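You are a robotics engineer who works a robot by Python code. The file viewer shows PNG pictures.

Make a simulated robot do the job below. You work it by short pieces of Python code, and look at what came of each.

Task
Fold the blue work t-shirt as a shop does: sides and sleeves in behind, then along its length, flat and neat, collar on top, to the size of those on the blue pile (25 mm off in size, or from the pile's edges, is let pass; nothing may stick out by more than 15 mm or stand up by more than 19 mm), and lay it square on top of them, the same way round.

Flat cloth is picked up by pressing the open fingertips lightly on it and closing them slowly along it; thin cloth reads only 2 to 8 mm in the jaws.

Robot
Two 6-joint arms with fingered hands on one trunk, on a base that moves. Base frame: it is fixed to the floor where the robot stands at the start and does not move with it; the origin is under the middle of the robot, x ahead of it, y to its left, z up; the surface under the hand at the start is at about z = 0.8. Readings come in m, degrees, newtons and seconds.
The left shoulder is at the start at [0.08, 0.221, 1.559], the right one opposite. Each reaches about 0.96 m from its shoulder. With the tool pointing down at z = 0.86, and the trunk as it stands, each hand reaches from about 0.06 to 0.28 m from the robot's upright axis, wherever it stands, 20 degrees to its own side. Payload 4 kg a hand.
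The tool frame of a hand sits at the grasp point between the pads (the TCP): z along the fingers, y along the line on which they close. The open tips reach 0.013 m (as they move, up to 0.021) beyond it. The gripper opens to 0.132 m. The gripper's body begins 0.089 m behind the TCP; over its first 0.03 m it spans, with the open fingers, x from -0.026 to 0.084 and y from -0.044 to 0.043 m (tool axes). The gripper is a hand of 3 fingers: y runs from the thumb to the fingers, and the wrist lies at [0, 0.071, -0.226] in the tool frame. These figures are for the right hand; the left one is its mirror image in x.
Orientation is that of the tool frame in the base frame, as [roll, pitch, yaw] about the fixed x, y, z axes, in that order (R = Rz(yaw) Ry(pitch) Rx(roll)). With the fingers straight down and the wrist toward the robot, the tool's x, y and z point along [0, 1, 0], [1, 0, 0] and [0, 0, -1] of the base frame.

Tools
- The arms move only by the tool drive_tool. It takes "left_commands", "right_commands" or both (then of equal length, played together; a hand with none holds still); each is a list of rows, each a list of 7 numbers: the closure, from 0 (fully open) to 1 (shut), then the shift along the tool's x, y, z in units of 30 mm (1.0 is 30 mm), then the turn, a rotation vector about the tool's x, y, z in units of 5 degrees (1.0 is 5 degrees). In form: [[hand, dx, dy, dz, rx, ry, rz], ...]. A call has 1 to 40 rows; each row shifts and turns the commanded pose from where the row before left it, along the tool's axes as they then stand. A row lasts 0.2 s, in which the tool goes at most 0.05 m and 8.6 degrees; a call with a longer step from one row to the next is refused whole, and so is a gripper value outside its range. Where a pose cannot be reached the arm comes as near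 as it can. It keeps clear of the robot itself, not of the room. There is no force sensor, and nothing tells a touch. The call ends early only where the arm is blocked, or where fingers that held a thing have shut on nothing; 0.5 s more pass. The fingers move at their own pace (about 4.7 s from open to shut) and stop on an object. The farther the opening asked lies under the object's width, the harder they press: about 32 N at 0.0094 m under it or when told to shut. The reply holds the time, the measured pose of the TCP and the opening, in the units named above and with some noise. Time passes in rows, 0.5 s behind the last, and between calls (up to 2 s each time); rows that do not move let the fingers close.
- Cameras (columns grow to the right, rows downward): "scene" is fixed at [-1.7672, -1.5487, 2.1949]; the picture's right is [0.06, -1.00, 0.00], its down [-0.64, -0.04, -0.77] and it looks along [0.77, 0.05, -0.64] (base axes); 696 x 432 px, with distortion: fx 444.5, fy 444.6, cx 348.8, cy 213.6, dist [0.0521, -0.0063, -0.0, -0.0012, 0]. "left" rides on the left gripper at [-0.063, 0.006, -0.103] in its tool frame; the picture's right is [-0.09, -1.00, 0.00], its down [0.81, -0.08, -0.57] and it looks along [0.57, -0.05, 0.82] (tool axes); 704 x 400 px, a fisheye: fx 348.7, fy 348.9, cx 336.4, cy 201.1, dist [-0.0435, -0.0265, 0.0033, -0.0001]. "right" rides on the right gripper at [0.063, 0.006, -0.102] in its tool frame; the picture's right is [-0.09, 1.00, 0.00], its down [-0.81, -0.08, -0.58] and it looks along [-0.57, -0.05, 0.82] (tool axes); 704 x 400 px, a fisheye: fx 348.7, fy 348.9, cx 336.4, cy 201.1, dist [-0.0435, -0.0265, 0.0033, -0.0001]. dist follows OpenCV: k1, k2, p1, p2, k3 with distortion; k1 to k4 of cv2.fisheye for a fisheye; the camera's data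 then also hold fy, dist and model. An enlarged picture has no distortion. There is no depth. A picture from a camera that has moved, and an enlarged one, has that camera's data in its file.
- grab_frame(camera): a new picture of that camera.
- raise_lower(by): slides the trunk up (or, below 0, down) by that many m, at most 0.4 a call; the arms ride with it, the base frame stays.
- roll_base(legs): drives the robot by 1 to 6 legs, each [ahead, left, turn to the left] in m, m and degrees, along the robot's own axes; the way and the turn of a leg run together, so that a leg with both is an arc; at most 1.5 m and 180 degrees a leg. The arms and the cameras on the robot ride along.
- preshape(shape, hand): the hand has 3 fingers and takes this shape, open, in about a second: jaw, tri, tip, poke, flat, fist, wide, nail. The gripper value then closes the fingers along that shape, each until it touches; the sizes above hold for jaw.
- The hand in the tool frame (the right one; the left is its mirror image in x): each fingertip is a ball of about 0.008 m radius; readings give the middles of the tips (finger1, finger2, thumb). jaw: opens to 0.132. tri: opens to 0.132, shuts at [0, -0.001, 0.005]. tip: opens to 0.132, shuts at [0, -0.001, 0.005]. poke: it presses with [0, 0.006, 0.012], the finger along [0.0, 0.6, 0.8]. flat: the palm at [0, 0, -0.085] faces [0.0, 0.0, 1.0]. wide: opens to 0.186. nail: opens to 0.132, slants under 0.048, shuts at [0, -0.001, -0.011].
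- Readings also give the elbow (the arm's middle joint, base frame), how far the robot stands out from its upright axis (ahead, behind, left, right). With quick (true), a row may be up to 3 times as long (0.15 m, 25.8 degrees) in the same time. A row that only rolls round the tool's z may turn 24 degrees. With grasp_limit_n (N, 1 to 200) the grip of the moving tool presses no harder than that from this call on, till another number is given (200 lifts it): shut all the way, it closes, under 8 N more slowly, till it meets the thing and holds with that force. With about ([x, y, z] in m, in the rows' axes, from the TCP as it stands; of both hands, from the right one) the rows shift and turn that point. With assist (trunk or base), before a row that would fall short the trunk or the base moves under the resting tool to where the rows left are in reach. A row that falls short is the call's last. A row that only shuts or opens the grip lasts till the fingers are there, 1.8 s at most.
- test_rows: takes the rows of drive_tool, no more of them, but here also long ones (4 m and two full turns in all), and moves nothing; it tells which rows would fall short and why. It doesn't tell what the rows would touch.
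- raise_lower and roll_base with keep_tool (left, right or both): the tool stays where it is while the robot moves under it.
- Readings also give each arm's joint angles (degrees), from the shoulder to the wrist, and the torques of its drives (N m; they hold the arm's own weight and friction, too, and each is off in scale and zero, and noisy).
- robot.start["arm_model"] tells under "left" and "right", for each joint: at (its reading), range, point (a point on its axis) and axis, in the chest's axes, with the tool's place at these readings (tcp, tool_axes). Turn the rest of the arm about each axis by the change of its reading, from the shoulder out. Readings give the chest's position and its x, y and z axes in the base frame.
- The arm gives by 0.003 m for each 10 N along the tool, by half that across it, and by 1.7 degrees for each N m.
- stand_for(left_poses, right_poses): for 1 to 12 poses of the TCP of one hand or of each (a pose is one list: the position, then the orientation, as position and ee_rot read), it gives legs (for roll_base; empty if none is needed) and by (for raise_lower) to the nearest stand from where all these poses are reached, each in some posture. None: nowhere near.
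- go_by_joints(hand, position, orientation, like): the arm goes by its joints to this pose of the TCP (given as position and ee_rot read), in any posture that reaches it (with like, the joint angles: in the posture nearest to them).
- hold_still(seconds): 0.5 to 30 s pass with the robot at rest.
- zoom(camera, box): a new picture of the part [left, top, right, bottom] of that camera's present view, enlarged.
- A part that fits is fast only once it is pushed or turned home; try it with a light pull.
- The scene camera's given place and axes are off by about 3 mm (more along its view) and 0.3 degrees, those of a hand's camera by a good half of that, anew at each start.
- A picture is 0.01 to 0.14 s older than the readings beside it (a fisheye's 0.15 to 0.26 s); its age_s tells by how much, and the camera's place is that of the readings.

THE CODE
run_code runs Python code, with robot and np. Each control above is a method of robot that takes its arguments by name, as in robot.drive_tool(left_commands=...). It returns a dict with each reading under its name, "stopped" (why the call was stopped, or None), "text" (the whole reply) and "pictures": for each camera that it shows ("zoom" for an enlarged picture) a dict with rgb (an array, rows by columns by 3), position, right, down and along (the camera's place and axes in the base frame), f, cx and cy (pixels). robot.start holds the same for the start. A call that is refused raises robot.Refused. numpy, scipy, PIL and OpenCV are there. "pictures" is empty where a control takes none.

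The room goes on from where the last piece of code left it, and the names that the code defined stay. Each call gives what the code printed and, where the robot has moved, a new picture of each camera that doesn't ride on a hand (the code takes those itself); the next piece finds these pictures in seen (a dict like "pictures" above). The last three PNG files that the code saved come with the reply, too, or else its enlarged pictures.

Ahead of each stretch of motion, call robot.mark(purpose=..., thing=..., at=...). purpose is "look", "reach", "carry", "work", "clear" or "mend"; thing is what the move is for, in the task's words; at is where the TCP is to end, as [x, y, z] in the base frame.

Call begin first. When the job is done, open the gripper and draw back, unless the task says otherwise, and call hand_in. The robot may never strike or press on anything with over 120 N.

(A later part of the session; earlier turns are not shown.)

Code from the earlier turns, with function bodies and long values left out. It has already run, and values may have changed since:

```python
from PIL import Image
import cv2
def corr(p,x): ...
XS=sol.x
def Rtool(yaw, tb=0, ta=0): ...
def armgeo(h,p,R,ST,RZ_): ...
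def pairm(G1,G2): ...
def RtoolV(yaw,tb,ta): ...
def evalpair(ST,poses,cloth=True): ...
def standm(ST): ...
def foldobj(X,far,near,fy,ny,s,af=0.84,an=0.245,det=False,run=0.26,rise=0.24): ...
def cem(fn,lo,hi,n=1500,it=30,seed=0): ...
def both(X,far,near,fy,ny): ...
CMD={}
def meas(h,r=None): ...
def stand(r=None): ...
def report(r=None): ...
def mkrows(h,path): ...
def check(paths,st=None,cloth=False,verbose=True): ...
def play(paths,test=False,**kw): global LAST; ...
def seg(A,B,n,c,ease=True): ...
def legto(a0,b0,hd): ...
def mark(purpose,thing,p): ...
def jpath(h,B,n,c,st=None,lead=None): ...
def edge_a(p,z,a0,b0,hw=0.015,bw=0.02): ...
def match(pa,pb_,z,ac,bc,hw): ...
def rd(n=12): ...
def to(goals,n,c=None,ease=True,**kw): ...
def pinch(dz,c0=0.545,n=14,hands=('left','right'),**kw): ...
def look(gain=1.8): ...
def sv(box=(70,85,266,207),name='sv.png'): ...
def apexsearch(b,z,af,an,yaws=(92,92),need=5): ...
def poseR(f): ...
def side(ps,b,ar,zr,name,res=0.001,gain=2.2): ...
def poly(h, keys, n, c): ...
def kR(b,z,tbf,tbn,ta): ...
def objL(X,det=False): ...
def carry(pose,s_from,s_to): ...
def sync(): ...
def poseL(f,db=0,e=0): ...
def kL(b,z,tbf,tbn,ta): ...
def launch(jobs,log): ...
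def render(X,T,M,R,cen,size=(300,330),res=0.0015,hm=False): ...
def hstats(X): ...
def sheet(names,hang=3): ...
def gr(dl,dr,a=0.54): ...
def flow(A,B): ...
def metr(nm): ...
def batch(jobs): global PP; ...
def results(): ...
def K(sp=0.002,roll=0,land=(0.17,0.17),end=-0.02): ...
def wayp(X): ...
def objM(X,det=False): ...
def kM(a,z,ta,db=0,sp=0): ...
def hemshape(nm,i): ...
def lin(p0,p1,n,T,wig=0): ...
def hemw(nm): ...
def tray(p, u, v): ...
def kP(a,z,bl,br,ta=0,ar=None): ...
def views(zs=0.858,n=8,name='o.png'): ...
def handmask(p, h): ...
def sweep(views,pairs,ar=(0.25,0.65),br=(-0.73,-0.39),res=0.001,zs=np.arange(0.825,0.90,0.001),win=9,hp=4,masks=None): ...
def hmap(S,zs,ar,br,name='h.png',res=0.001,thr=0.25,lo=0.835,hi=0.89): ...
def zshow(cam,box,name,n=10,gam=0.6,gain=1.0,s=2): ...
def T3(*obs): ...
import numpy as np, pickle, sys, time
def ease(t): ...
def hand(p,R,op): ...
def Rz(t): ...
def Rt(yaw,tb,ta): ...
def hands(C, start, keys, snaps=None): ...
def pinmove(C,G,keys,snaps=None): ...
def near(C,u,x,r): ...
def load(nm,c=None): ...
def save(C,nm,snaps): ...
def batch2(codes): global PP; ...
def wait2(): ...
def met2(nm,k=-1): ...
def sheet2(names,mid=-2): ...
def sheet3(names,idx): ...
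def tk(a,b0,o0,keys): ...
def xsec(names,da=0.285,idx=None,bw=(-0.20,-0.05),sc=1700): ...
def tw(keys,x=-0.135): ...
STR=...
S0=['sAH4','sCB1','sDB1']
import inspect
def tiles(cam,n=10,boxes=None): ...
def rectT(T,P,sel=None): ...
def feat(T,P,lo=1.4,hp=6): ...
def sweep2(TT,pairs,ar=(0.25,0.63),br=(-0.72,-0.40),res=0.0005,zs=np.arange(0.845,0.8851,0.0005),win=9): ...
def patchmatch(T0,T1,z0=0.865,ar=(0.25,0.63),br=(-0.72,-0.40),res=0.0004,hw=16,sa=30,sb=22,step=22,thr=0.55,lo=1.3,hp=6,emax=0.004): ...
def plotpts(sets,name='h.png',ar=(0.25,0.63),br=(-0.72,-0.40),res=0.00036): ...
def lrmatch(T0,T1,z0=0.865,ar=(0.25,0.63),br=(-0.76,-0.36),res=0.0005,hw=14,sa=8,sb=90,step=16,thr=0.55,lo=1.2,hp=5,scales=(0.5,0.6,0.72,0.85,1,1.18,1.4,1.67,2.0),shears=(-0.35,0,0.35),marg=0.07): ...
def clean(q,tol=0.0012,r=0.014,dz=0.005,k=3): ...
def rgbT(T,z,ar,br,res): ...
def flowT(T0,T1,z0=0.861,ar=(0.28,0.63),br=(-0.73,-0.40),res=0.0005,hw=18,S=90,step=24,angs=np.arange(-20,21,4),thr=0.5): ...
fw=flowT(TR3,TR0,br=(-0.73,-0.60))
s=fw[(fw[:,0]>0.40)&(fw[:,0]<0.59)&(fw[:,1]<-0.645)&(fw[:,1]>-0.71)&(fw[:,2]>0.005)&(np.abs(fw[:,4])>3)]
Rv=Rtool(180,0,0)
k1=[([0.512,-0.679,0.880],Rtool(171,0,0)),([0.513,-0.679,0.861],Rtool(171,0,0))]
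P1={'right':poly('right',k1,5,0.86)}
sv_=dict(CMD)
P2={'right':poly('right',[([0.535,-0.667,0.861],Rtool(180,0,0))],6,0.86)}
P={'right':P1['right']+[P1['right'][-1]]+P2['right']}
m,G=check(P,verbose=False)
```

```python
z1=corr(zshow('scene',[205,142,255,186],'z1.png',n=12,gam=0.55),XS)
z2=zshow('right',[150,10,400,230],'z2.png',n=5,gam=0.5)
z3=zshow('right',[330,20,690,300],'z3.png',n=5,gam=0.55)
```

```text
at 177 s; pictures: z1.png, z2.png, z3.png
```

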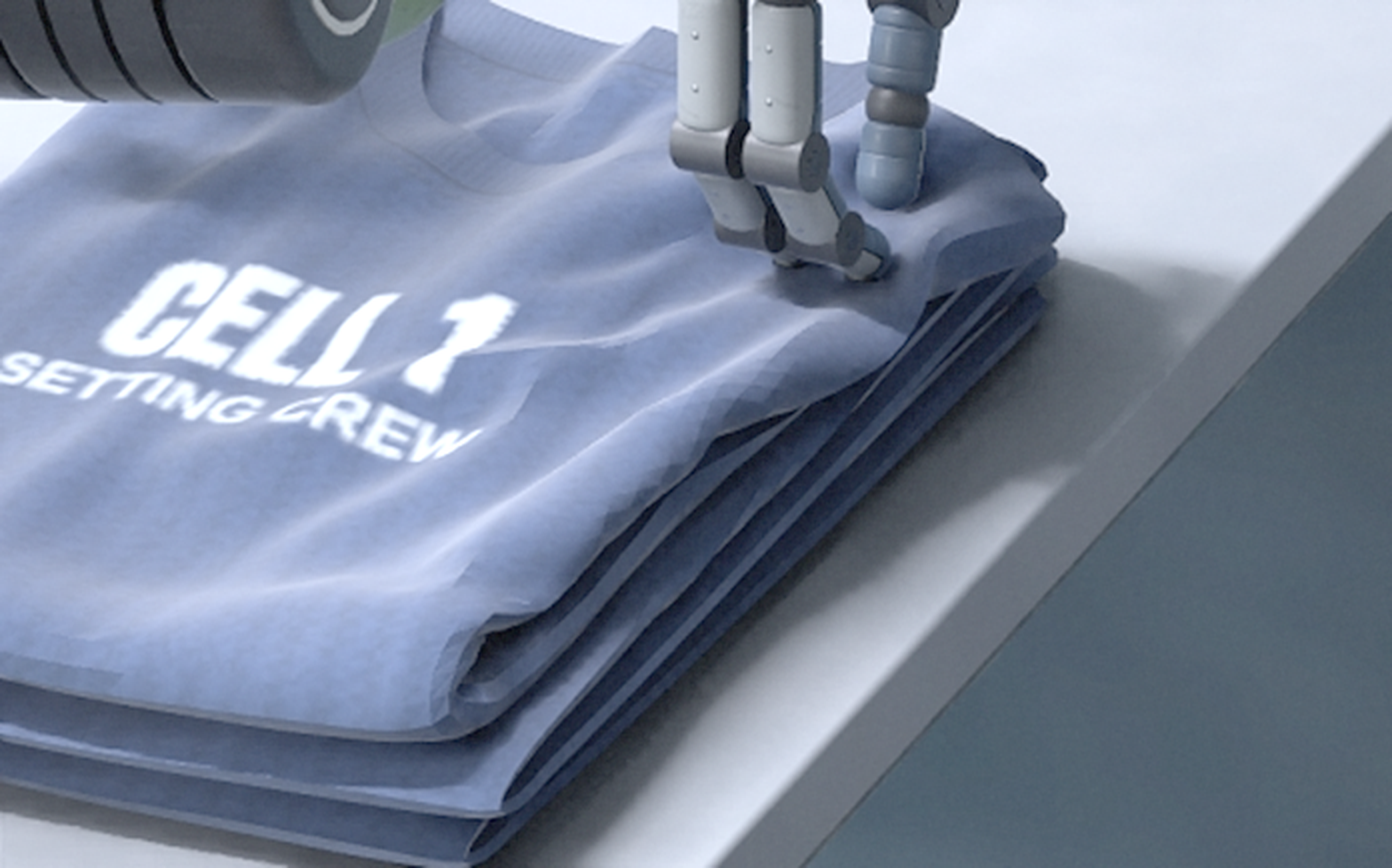

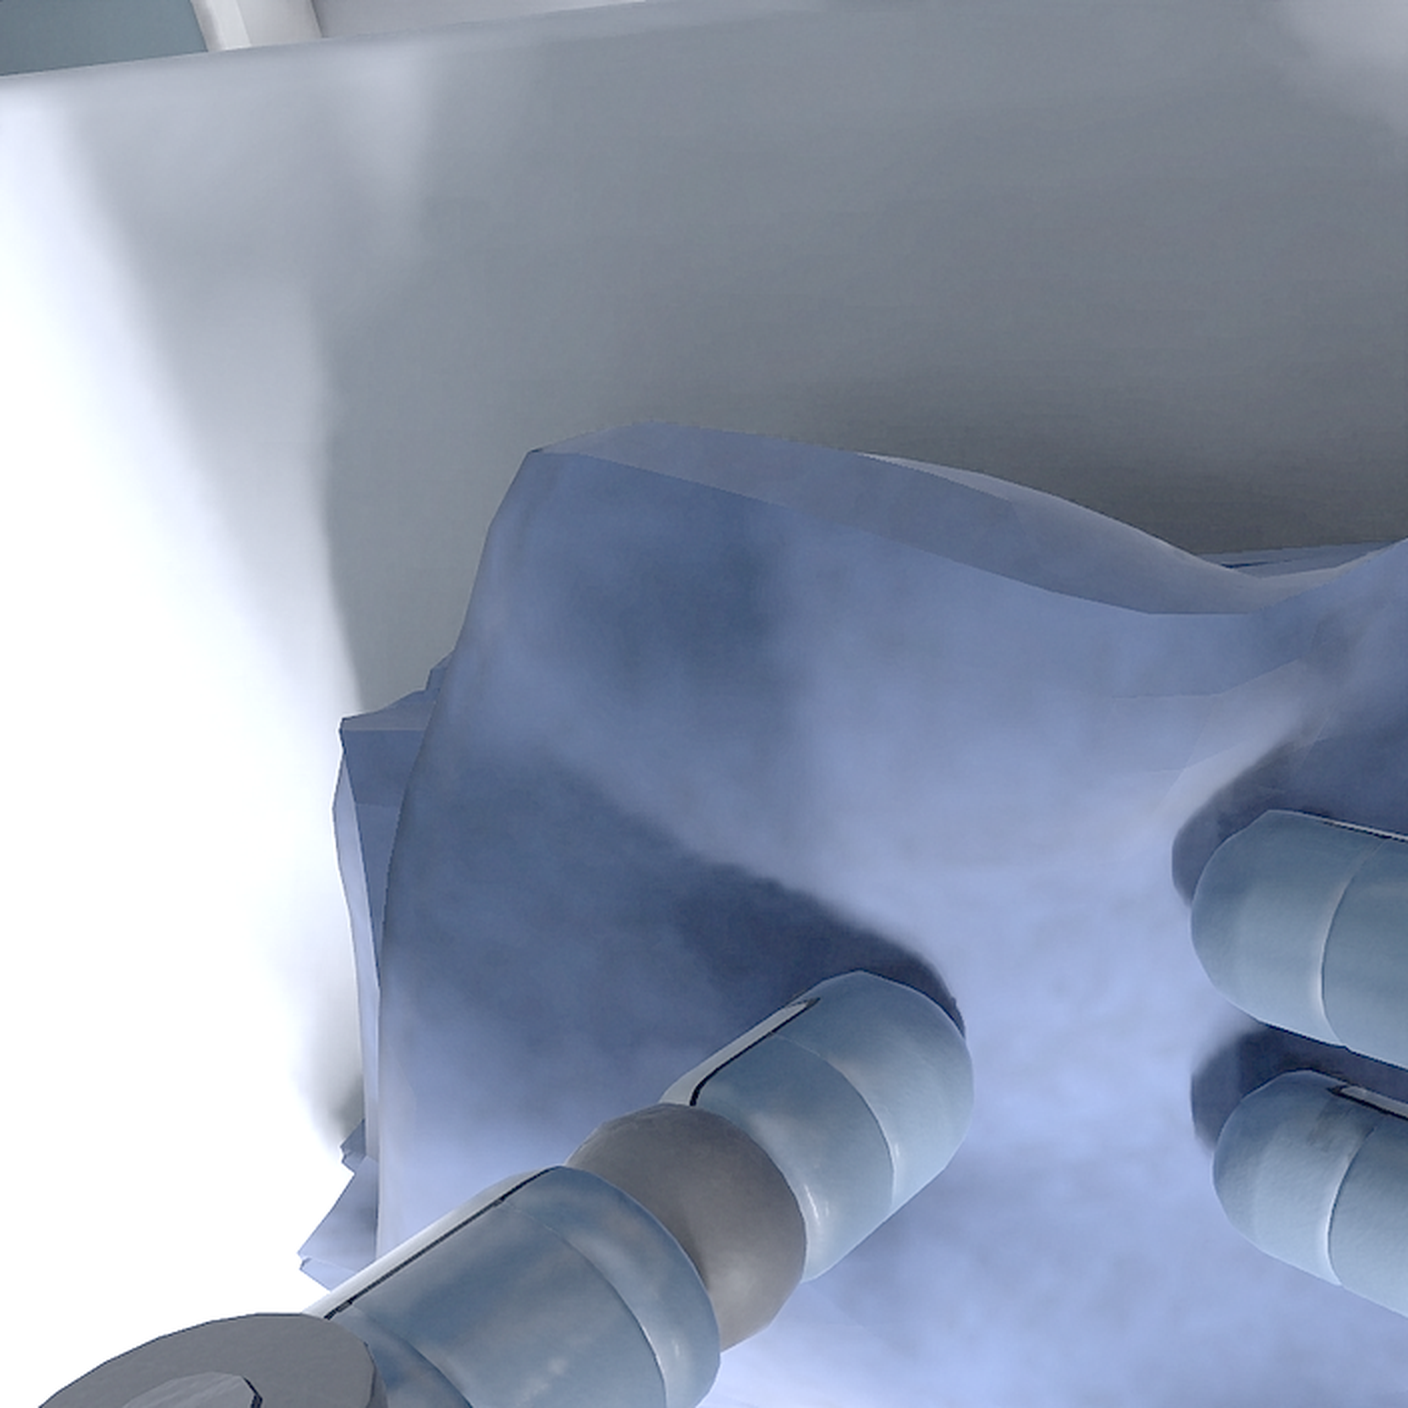

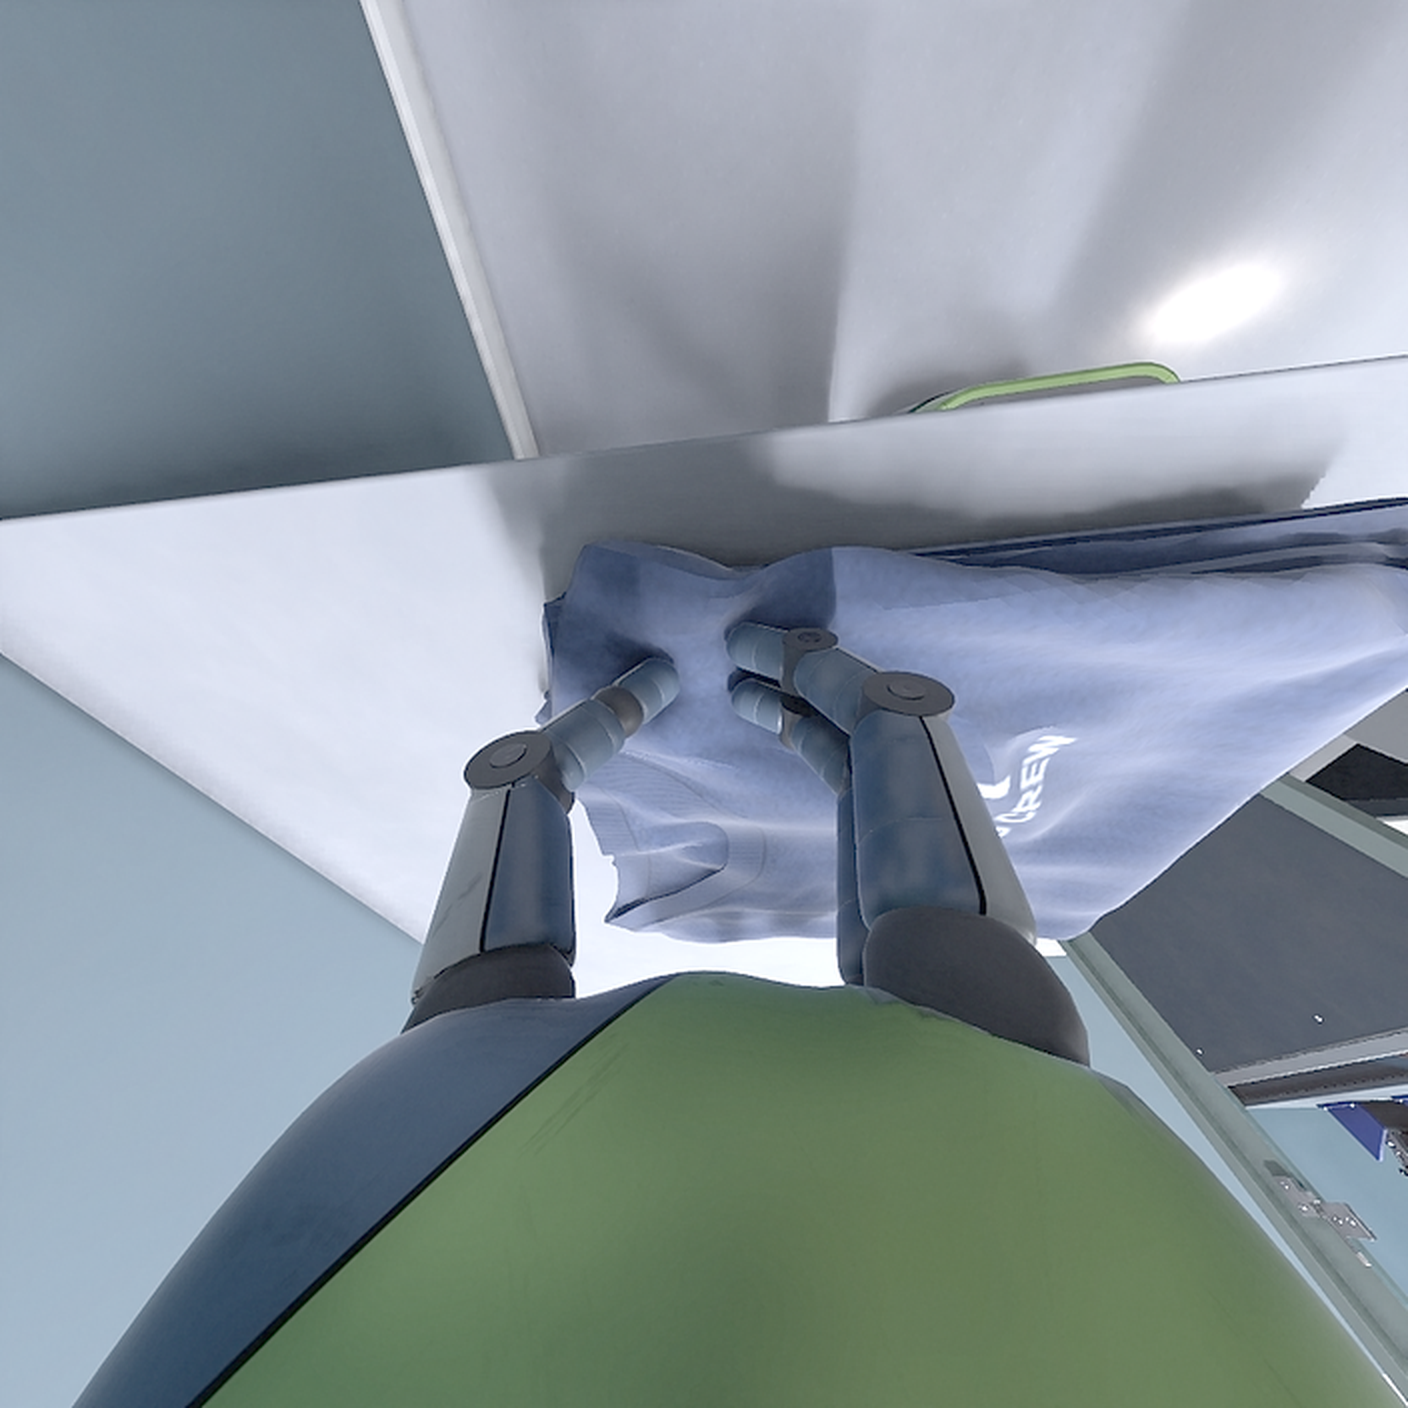

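```python
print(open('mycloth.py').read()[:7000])
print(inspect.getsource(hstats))
for s in ('sA','sC','sD'):
    for sfx in ('','B1','H4','R1','R2','R3','M1','M2','T1','T2','T3'):
        print(met2(s+sfx))
for s in S0:
    for sfx in ('E1','E2','E3','E4','N1','N2','W1','W2','W3','W4','W5','W6'): print(met2(s+sfx))
print(STR)
```

```text
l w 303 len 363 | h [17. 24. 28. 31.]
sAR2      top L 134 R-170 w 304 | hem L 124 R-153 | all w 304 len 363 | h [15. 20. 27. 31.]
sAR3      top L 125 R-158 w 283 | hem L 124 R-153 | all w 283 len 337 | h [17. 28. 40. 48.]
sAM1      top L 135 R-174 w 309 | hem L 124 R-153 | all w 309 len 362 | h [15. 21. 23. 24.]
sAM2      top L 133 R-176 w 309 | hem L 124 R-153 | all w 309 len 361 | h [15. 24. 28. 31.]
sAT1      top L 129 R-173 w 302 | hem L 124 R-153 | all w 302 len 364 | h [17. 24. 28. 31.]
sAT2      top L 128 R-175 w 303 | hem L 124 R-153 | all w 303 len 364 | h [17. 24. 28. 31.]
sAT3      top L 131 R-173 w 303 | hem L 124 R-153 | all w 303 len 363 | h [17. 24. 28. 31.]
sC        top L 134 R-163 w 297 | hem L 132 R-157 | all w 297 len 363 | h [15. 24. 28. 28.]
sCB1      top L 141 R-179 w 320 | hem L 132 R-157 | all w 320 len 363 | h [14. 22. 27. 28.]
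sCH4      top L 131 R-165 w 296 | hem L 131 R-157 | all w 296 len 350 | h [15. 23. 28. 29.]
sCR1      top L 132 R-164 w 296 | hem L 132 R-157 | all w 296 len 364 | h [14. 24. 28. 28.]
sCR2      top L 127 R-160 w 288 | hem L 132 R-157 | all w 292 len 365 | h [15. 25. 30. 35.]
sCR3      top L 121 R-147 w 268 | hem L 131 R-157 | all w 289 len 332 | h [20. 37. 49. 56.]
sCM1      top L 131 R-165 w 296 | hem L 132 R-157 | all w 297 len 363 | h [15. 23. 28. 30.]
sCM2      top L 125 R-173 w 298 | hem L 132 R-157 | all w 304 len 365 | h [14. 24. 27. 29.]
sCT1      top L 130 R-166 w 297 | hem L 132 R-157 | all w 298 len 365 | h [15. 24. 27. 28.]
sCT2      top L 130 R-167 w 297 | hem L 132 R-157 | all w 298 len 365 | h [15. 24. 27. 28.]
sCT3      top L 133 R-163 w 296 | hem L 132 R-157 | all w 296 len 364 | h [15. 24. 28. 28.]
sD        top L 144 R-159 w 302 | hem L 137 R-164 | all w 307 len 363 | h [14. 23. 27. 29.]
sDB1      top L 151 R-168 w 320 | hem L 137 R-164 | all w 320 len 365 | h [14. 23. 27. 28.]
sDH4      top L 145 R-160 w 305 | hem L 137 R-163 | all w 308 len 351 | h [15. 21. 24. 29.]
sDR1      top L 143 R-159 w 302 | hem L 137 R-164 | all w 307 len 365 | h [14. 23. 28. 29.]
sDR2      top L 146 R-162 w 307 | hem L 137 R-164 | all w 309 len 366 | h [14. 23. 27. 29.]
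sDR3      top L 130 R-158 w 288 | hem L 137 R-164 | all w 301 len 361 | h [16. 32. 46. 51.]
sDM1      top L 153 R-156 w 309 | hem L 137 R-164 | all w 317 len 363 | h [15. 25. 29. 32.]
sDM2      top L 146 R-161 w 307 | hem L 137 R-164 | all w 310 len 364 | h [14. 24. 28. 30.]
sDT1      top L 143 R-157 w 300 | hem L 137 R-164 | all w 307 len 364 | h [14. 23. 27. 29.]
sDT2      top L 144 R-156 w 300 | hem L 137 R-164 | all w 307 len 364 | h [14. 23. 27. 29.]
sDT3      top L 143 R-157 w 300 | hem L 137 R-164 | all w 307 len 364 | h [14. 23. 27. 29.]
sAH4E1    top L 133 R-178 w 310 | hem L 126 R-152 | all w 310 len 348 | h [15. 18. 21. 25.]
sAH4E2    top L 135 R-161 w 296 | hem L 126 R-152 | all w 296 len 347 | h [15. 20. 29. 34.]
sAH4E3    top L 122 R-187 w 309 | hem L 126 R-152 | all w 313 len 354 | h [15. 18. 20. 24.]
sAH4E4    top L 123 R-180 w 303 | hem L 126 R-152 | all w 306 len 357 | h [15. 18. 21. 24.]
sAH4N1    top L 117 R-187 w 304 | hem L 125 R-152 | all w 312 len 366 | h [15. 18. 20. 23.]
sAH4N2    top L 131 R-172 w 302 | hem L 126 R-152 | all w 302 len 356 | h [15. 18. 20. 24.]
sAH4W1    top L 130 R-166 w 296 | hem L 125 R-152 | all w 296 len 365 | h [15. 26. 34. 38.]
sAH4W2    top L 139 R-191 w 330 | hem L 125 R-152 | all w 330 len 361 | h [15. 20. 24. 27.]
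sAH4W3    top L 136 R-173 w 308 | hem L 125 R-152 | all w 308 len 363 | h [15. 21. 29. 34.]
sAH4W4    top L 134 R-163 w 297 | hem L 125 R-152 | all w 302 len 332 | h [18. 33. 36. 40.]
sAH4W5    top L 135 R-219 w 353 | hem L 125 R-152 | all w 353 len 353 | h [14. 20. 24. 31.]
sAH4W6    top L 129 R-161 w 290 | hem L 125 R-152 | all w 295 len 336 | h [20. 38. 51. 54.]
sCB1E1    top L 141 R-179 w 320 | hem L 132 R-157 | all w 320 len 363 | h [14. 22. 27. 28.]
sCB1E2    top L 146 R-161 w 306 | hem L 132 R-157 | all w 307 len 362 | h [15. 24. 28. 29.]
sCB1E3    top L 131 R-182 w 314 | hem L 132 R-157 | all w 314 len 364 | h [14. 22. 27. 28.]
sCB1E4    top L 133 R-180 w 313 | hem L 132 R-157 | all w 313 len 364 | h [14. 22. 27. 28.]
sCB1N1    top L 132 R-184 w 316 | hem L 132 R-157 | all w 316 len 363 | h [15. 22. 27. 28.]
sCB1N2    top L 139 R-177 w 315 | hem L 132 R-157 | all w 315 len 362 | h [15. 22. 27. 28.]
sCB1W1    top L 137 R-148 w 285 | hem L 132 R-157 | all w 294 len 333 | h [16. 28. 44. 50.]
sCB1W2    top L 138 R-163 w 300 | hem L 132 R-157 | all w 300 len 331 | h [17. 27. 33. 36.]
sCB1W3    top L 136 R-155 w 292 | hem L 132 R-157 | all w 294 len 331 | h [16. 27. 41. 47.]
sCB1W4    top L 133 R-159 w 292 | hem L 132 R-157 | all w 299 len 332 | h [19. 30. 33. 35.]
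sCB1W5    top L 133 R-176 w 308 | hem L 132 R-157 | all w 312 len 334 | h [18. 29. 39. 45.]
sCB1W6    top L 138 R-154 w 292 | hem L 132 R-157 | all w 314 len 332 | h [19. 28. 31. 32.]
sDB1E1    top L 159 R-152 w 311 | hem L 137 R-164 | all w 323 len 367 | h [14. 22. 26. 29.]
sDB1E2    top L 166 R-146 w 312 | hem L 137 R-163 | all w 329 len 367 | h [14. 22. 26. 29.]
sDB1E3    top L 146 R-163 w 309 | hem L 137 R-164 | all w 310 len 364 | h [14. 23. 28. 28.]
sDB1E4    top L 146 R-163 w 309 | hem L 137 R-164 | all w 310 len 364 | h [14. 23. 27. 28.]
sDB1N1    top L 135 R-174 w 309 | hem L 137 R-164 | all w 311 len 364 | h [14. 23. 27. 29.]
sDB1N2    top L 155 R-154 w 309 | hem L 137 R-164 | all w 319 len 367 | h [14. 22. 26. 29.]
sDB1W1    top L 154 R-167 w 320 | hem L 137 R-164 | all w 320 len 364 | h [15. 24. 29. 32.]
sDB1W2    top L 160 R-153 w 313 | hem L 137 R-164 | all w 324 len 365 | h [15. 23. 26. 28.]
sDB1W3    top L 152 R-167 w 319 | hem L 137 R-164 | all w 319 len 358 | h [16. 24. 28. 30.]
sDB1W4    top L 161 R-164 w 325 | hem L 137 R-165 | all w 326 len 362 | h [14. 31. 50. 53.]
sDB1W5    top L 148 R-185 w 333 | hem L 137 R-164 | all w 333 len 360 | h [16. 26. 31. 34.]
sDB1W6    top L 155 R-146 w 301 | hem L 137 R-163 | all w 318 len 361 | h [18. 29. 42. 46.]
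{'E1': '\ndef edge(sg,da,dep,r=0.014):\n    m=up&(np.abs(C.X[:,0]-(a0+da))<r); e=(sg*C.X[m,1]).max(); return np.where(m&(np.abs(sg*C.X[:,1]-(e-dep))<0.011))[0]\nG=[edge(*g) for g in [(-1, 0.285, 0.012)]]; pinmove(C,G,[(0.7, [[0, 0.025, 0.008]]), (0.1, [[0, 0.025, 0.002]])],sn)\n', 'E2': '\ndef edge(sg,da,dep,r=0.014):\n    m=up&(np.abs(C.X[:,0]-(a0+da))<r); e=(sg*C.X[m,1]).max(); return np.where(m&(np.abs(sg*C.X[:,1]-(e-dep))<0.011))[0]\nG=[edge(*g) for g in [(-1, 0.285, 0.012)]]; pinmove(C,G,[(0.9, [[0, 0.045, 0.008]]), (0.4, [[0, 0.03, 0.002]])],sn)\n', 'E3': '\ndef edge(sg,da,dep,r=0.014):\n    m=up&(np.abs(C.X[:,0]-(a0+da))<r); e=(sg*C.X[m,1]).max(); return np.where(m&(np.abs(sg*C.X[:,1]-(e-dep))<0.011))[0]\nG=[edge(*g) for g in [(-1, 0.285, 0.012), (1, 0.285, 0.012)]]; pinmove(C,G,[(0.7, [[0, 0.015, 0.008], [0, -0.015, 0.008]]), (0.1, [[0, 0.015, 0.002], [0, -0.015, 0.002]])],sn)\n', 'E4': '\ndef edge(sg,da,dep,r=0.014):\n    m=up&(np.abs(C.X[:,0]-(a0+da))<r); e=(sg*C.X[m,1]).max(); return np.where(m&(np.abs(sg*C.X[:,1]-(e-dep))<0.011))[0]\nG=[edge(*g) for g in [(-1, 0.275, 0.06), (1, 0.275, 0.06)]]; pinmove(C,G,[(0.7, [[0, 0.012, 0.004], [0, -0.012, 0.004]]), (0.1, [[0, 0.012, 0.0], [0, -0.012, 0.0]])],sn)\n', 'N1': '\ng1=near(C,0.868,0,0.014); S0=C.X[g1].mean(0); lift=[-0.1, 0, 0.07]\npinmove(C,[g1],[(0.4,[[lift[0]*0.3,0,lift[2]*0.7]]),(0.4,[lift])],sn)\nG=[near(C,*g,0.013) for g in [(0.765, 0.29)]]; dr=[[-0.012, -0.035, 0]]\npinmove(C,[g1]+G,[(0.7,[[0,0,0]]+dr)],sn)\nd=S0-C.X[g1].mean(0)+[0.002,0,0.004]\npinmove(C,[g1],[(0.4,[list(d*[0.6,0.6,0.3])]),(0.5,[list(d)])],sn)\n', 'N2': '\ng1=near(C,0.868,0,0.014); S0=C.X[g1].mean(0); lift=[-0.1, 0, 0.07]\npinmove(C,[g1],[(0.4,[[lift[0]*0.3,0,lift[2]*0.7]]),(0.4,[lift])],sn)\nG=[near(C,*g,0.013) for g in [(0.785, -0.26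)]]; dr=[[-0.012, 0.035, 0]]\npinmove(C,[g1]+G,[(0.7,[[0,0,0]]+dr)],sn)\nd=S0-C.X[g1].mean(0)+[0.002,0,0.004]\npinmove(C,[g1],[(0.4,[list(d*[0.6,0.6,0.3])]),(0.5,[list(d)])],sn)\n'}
at 177 s; pictures: none, as the robot has not moved
```

```python
P={'right':poly('right',[([0.535,-0.667,0.903],Rv),([0.525,-0.678,0.915],Rv)],5,0.86)}
m,G=check(P,verbose=False); print(m.min())
mark('mend','blue work t-shirt',[0.525,-0.678,0.915])
r=play(P)
TL4=tiles('left',8); TR4=tiles('right',5)
q4=np.vstack([lrmatch(TL4,TR4,sa=10),lrmatch(TR4,TL4,sa=10)*[1,1,1,1,-1]])
V=views(n=4)
plotpts([clean(q4)])
im=np.array(Image.open('h.png')); o=np.array(Image.open('o.png'))[:,616:1232]; o=np.array(Image.fromarray(o).resize((int(616*im.shape[0]/o.shape[0]),im.shape[0]))); Image.fromarray(np.hstack([im,o])).save('h.png')
```

```text
9.389317914501959
t 178.7 stopped None stand [-0.041 -0.566  1.     1.55 ]
left [ 0.5059 -0.44    0.9156] err mm [0.9 0.  0.6] deg [-0. -0.  0.] open 0.019 tipz [0.9113 0.9111 0.9119] q [-14.3, 4.9, 0.0, 85.1, -10.9, -51.2, -162.9] tq [-0.4, 11.42, -0.61, 5.85, -0.49, 0.64, -0.11]
right [ 0.5255 -0.6771  0.9158] err mm [0.5 0.9 0.8] deg [-0.   0.1  0.1] open 0.0187 tipz [0.9089 0.9106 0.9117] q [-13.9, 7.4, 0.0, 82.2, -12.3, -51.2, -160.7] tq [0.23, 10.75, 0.9, 7.45, -0.17, 0.34, 0.06]
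at 179 s; pictures: scene, hands.png, sv.png, h.png
```

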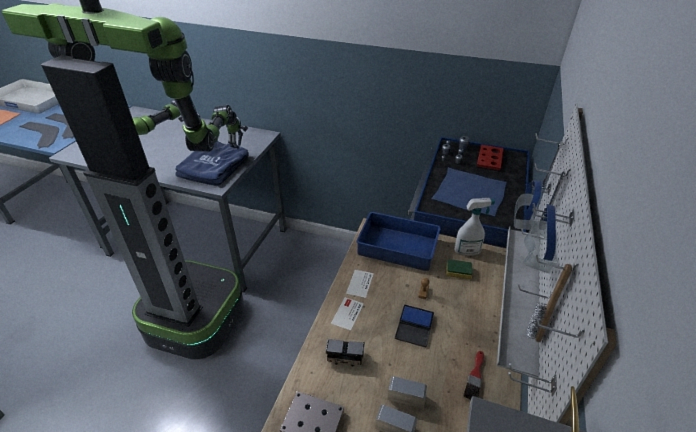

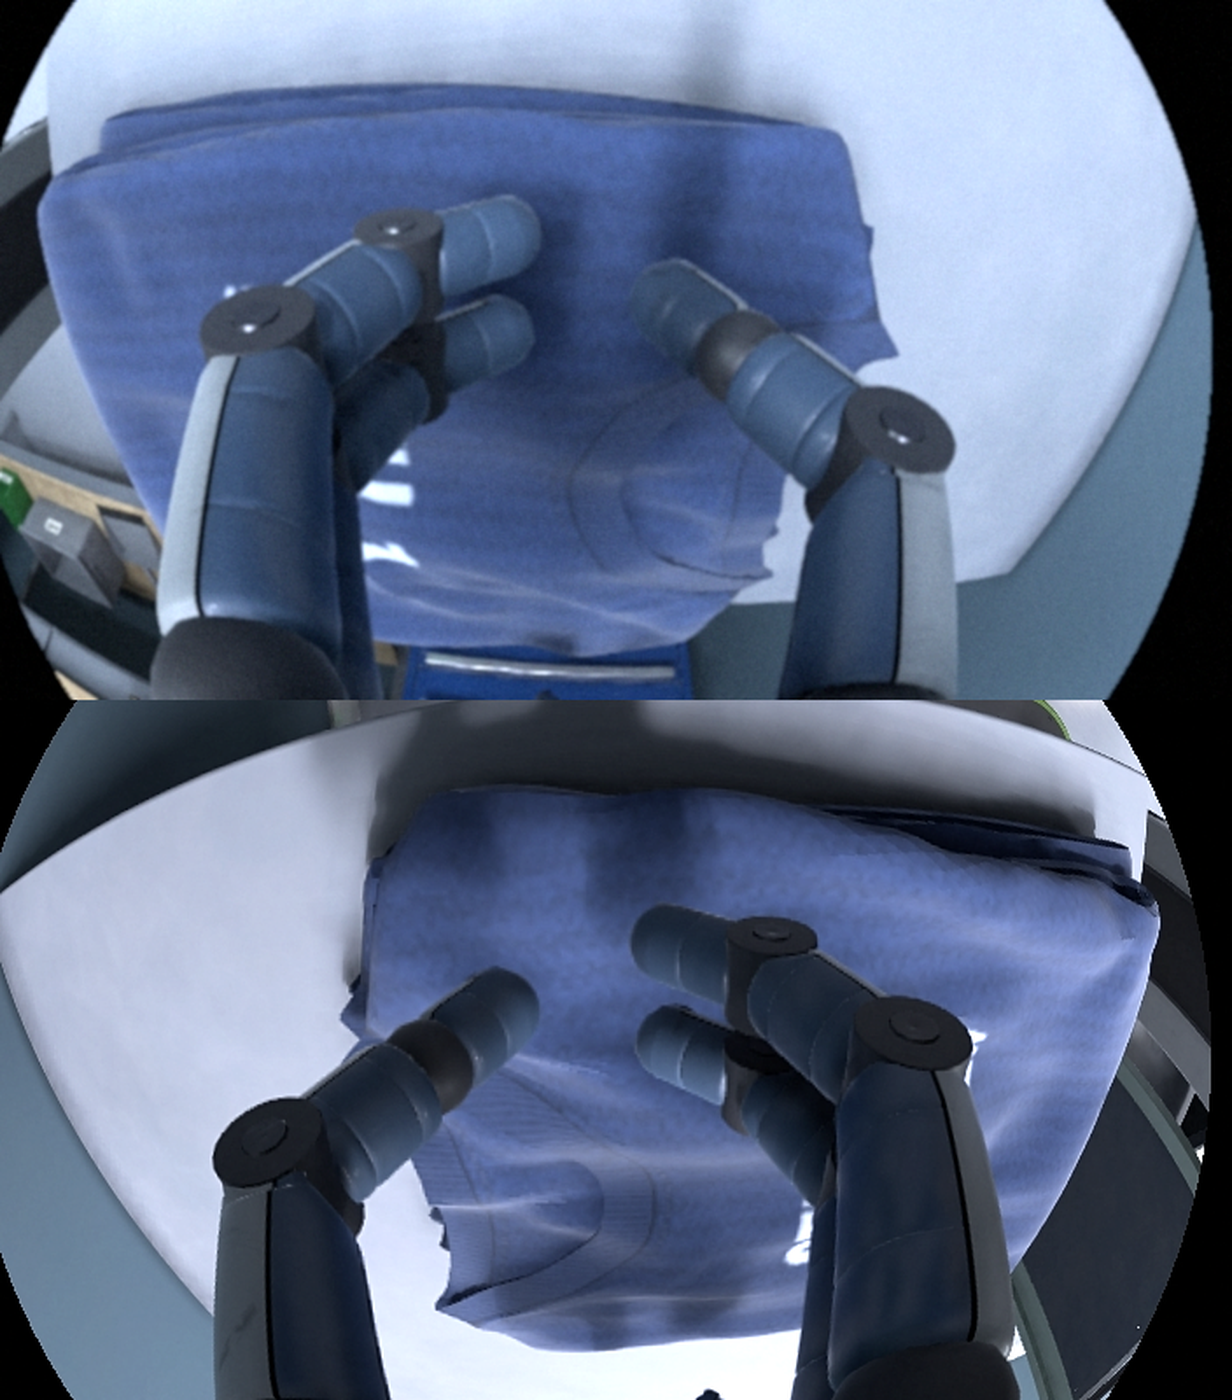

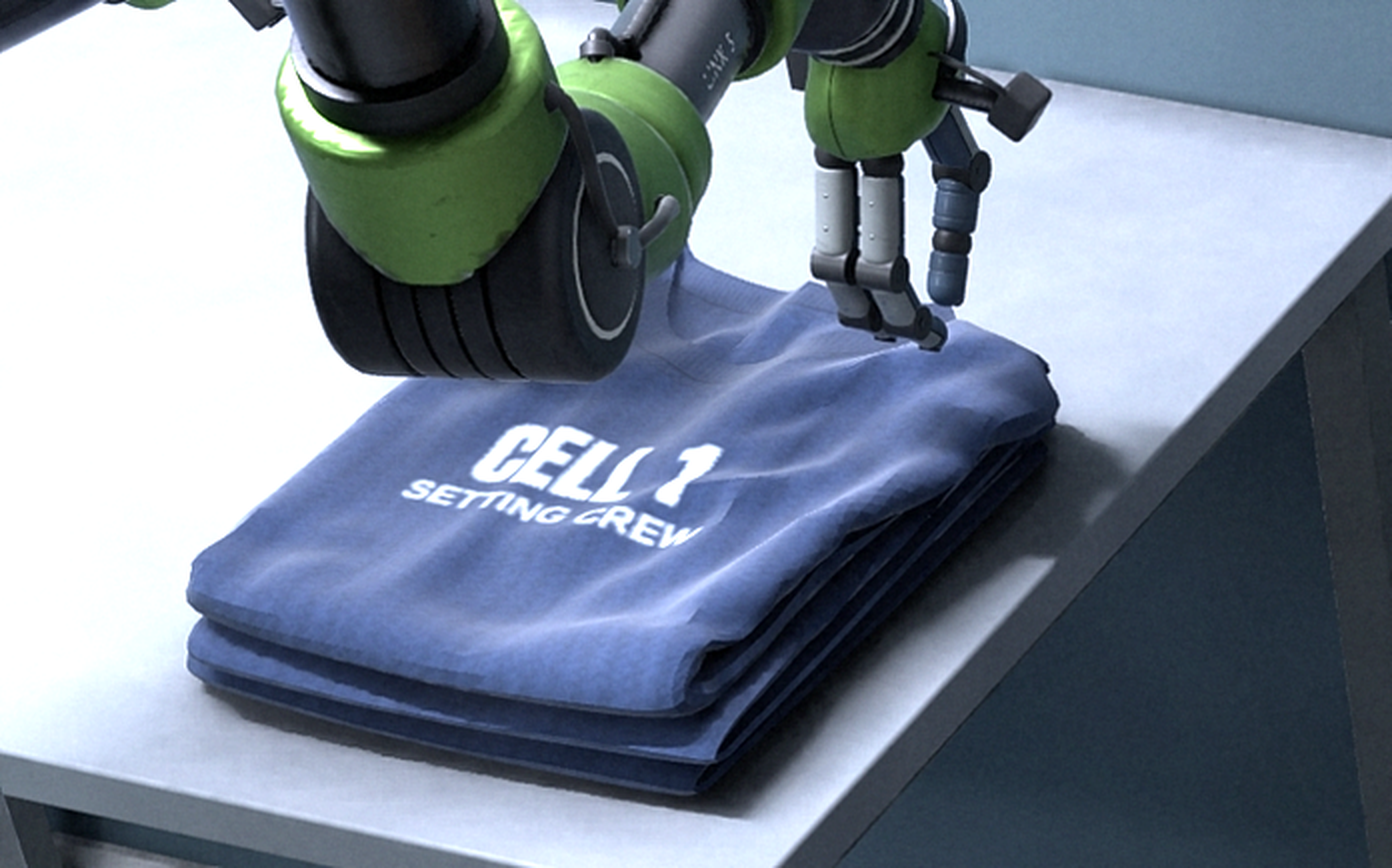

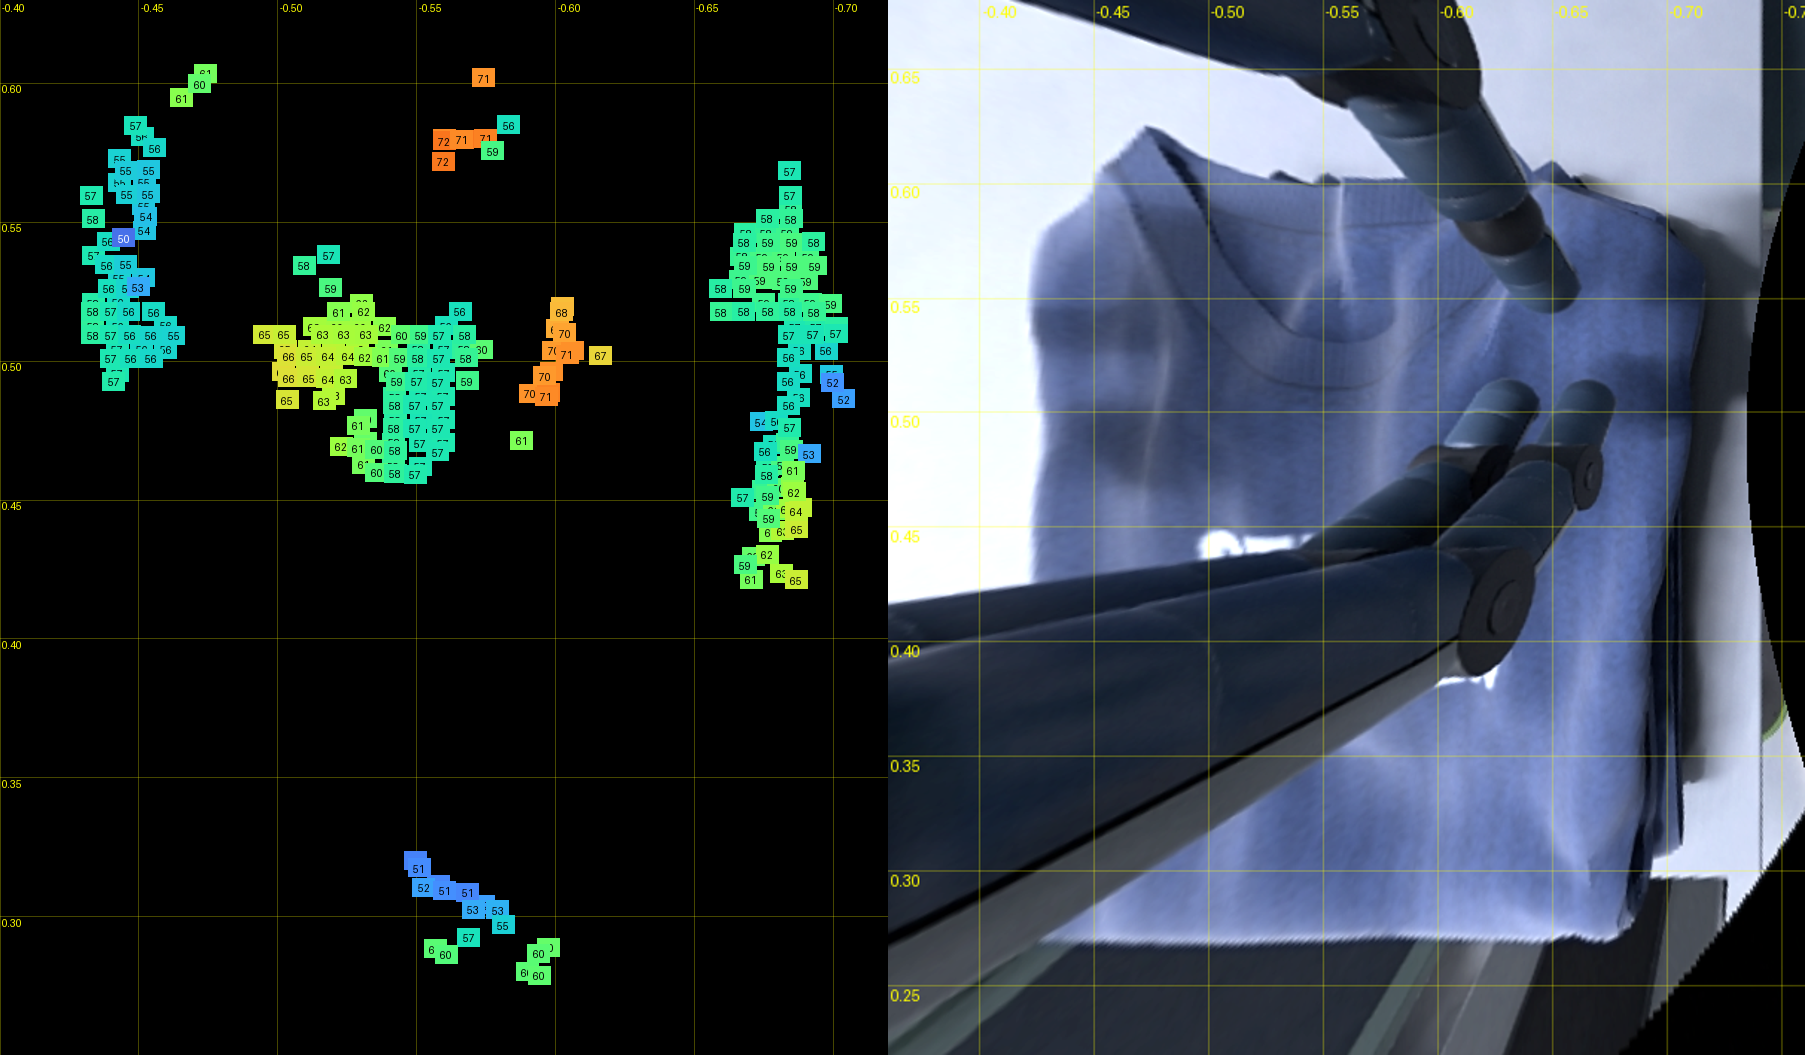

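```python
zr=zshow('right',[225,235,385,395],'zr.png',n=5,gam=0.6)
zl=zshow('left',[310,225,470,385],'zl.png',n=10,gam=0.7)
z2=zshow('right',[170,0,470,200],'z2.png',n=4,gam=0.5)
z1=corr(zshow('scene',[205,142,255,186],'z1.png',n=10,gam=0.55),XS)
a=np.array(Image.open('zr.png'))[:,:]; b=np.array(Image.open('zl.png'))
Image.fromarray(np.hstack([cv2.resize(a,(938,938),interpolation=cv2.INTER_AREA),cv2.resize(b,(938,938),interpolation=cv2.INTER_AREA)])).save('zz.png')
```

```text
at 179 s; pictures: z2.png, z1.png, zz.png
```

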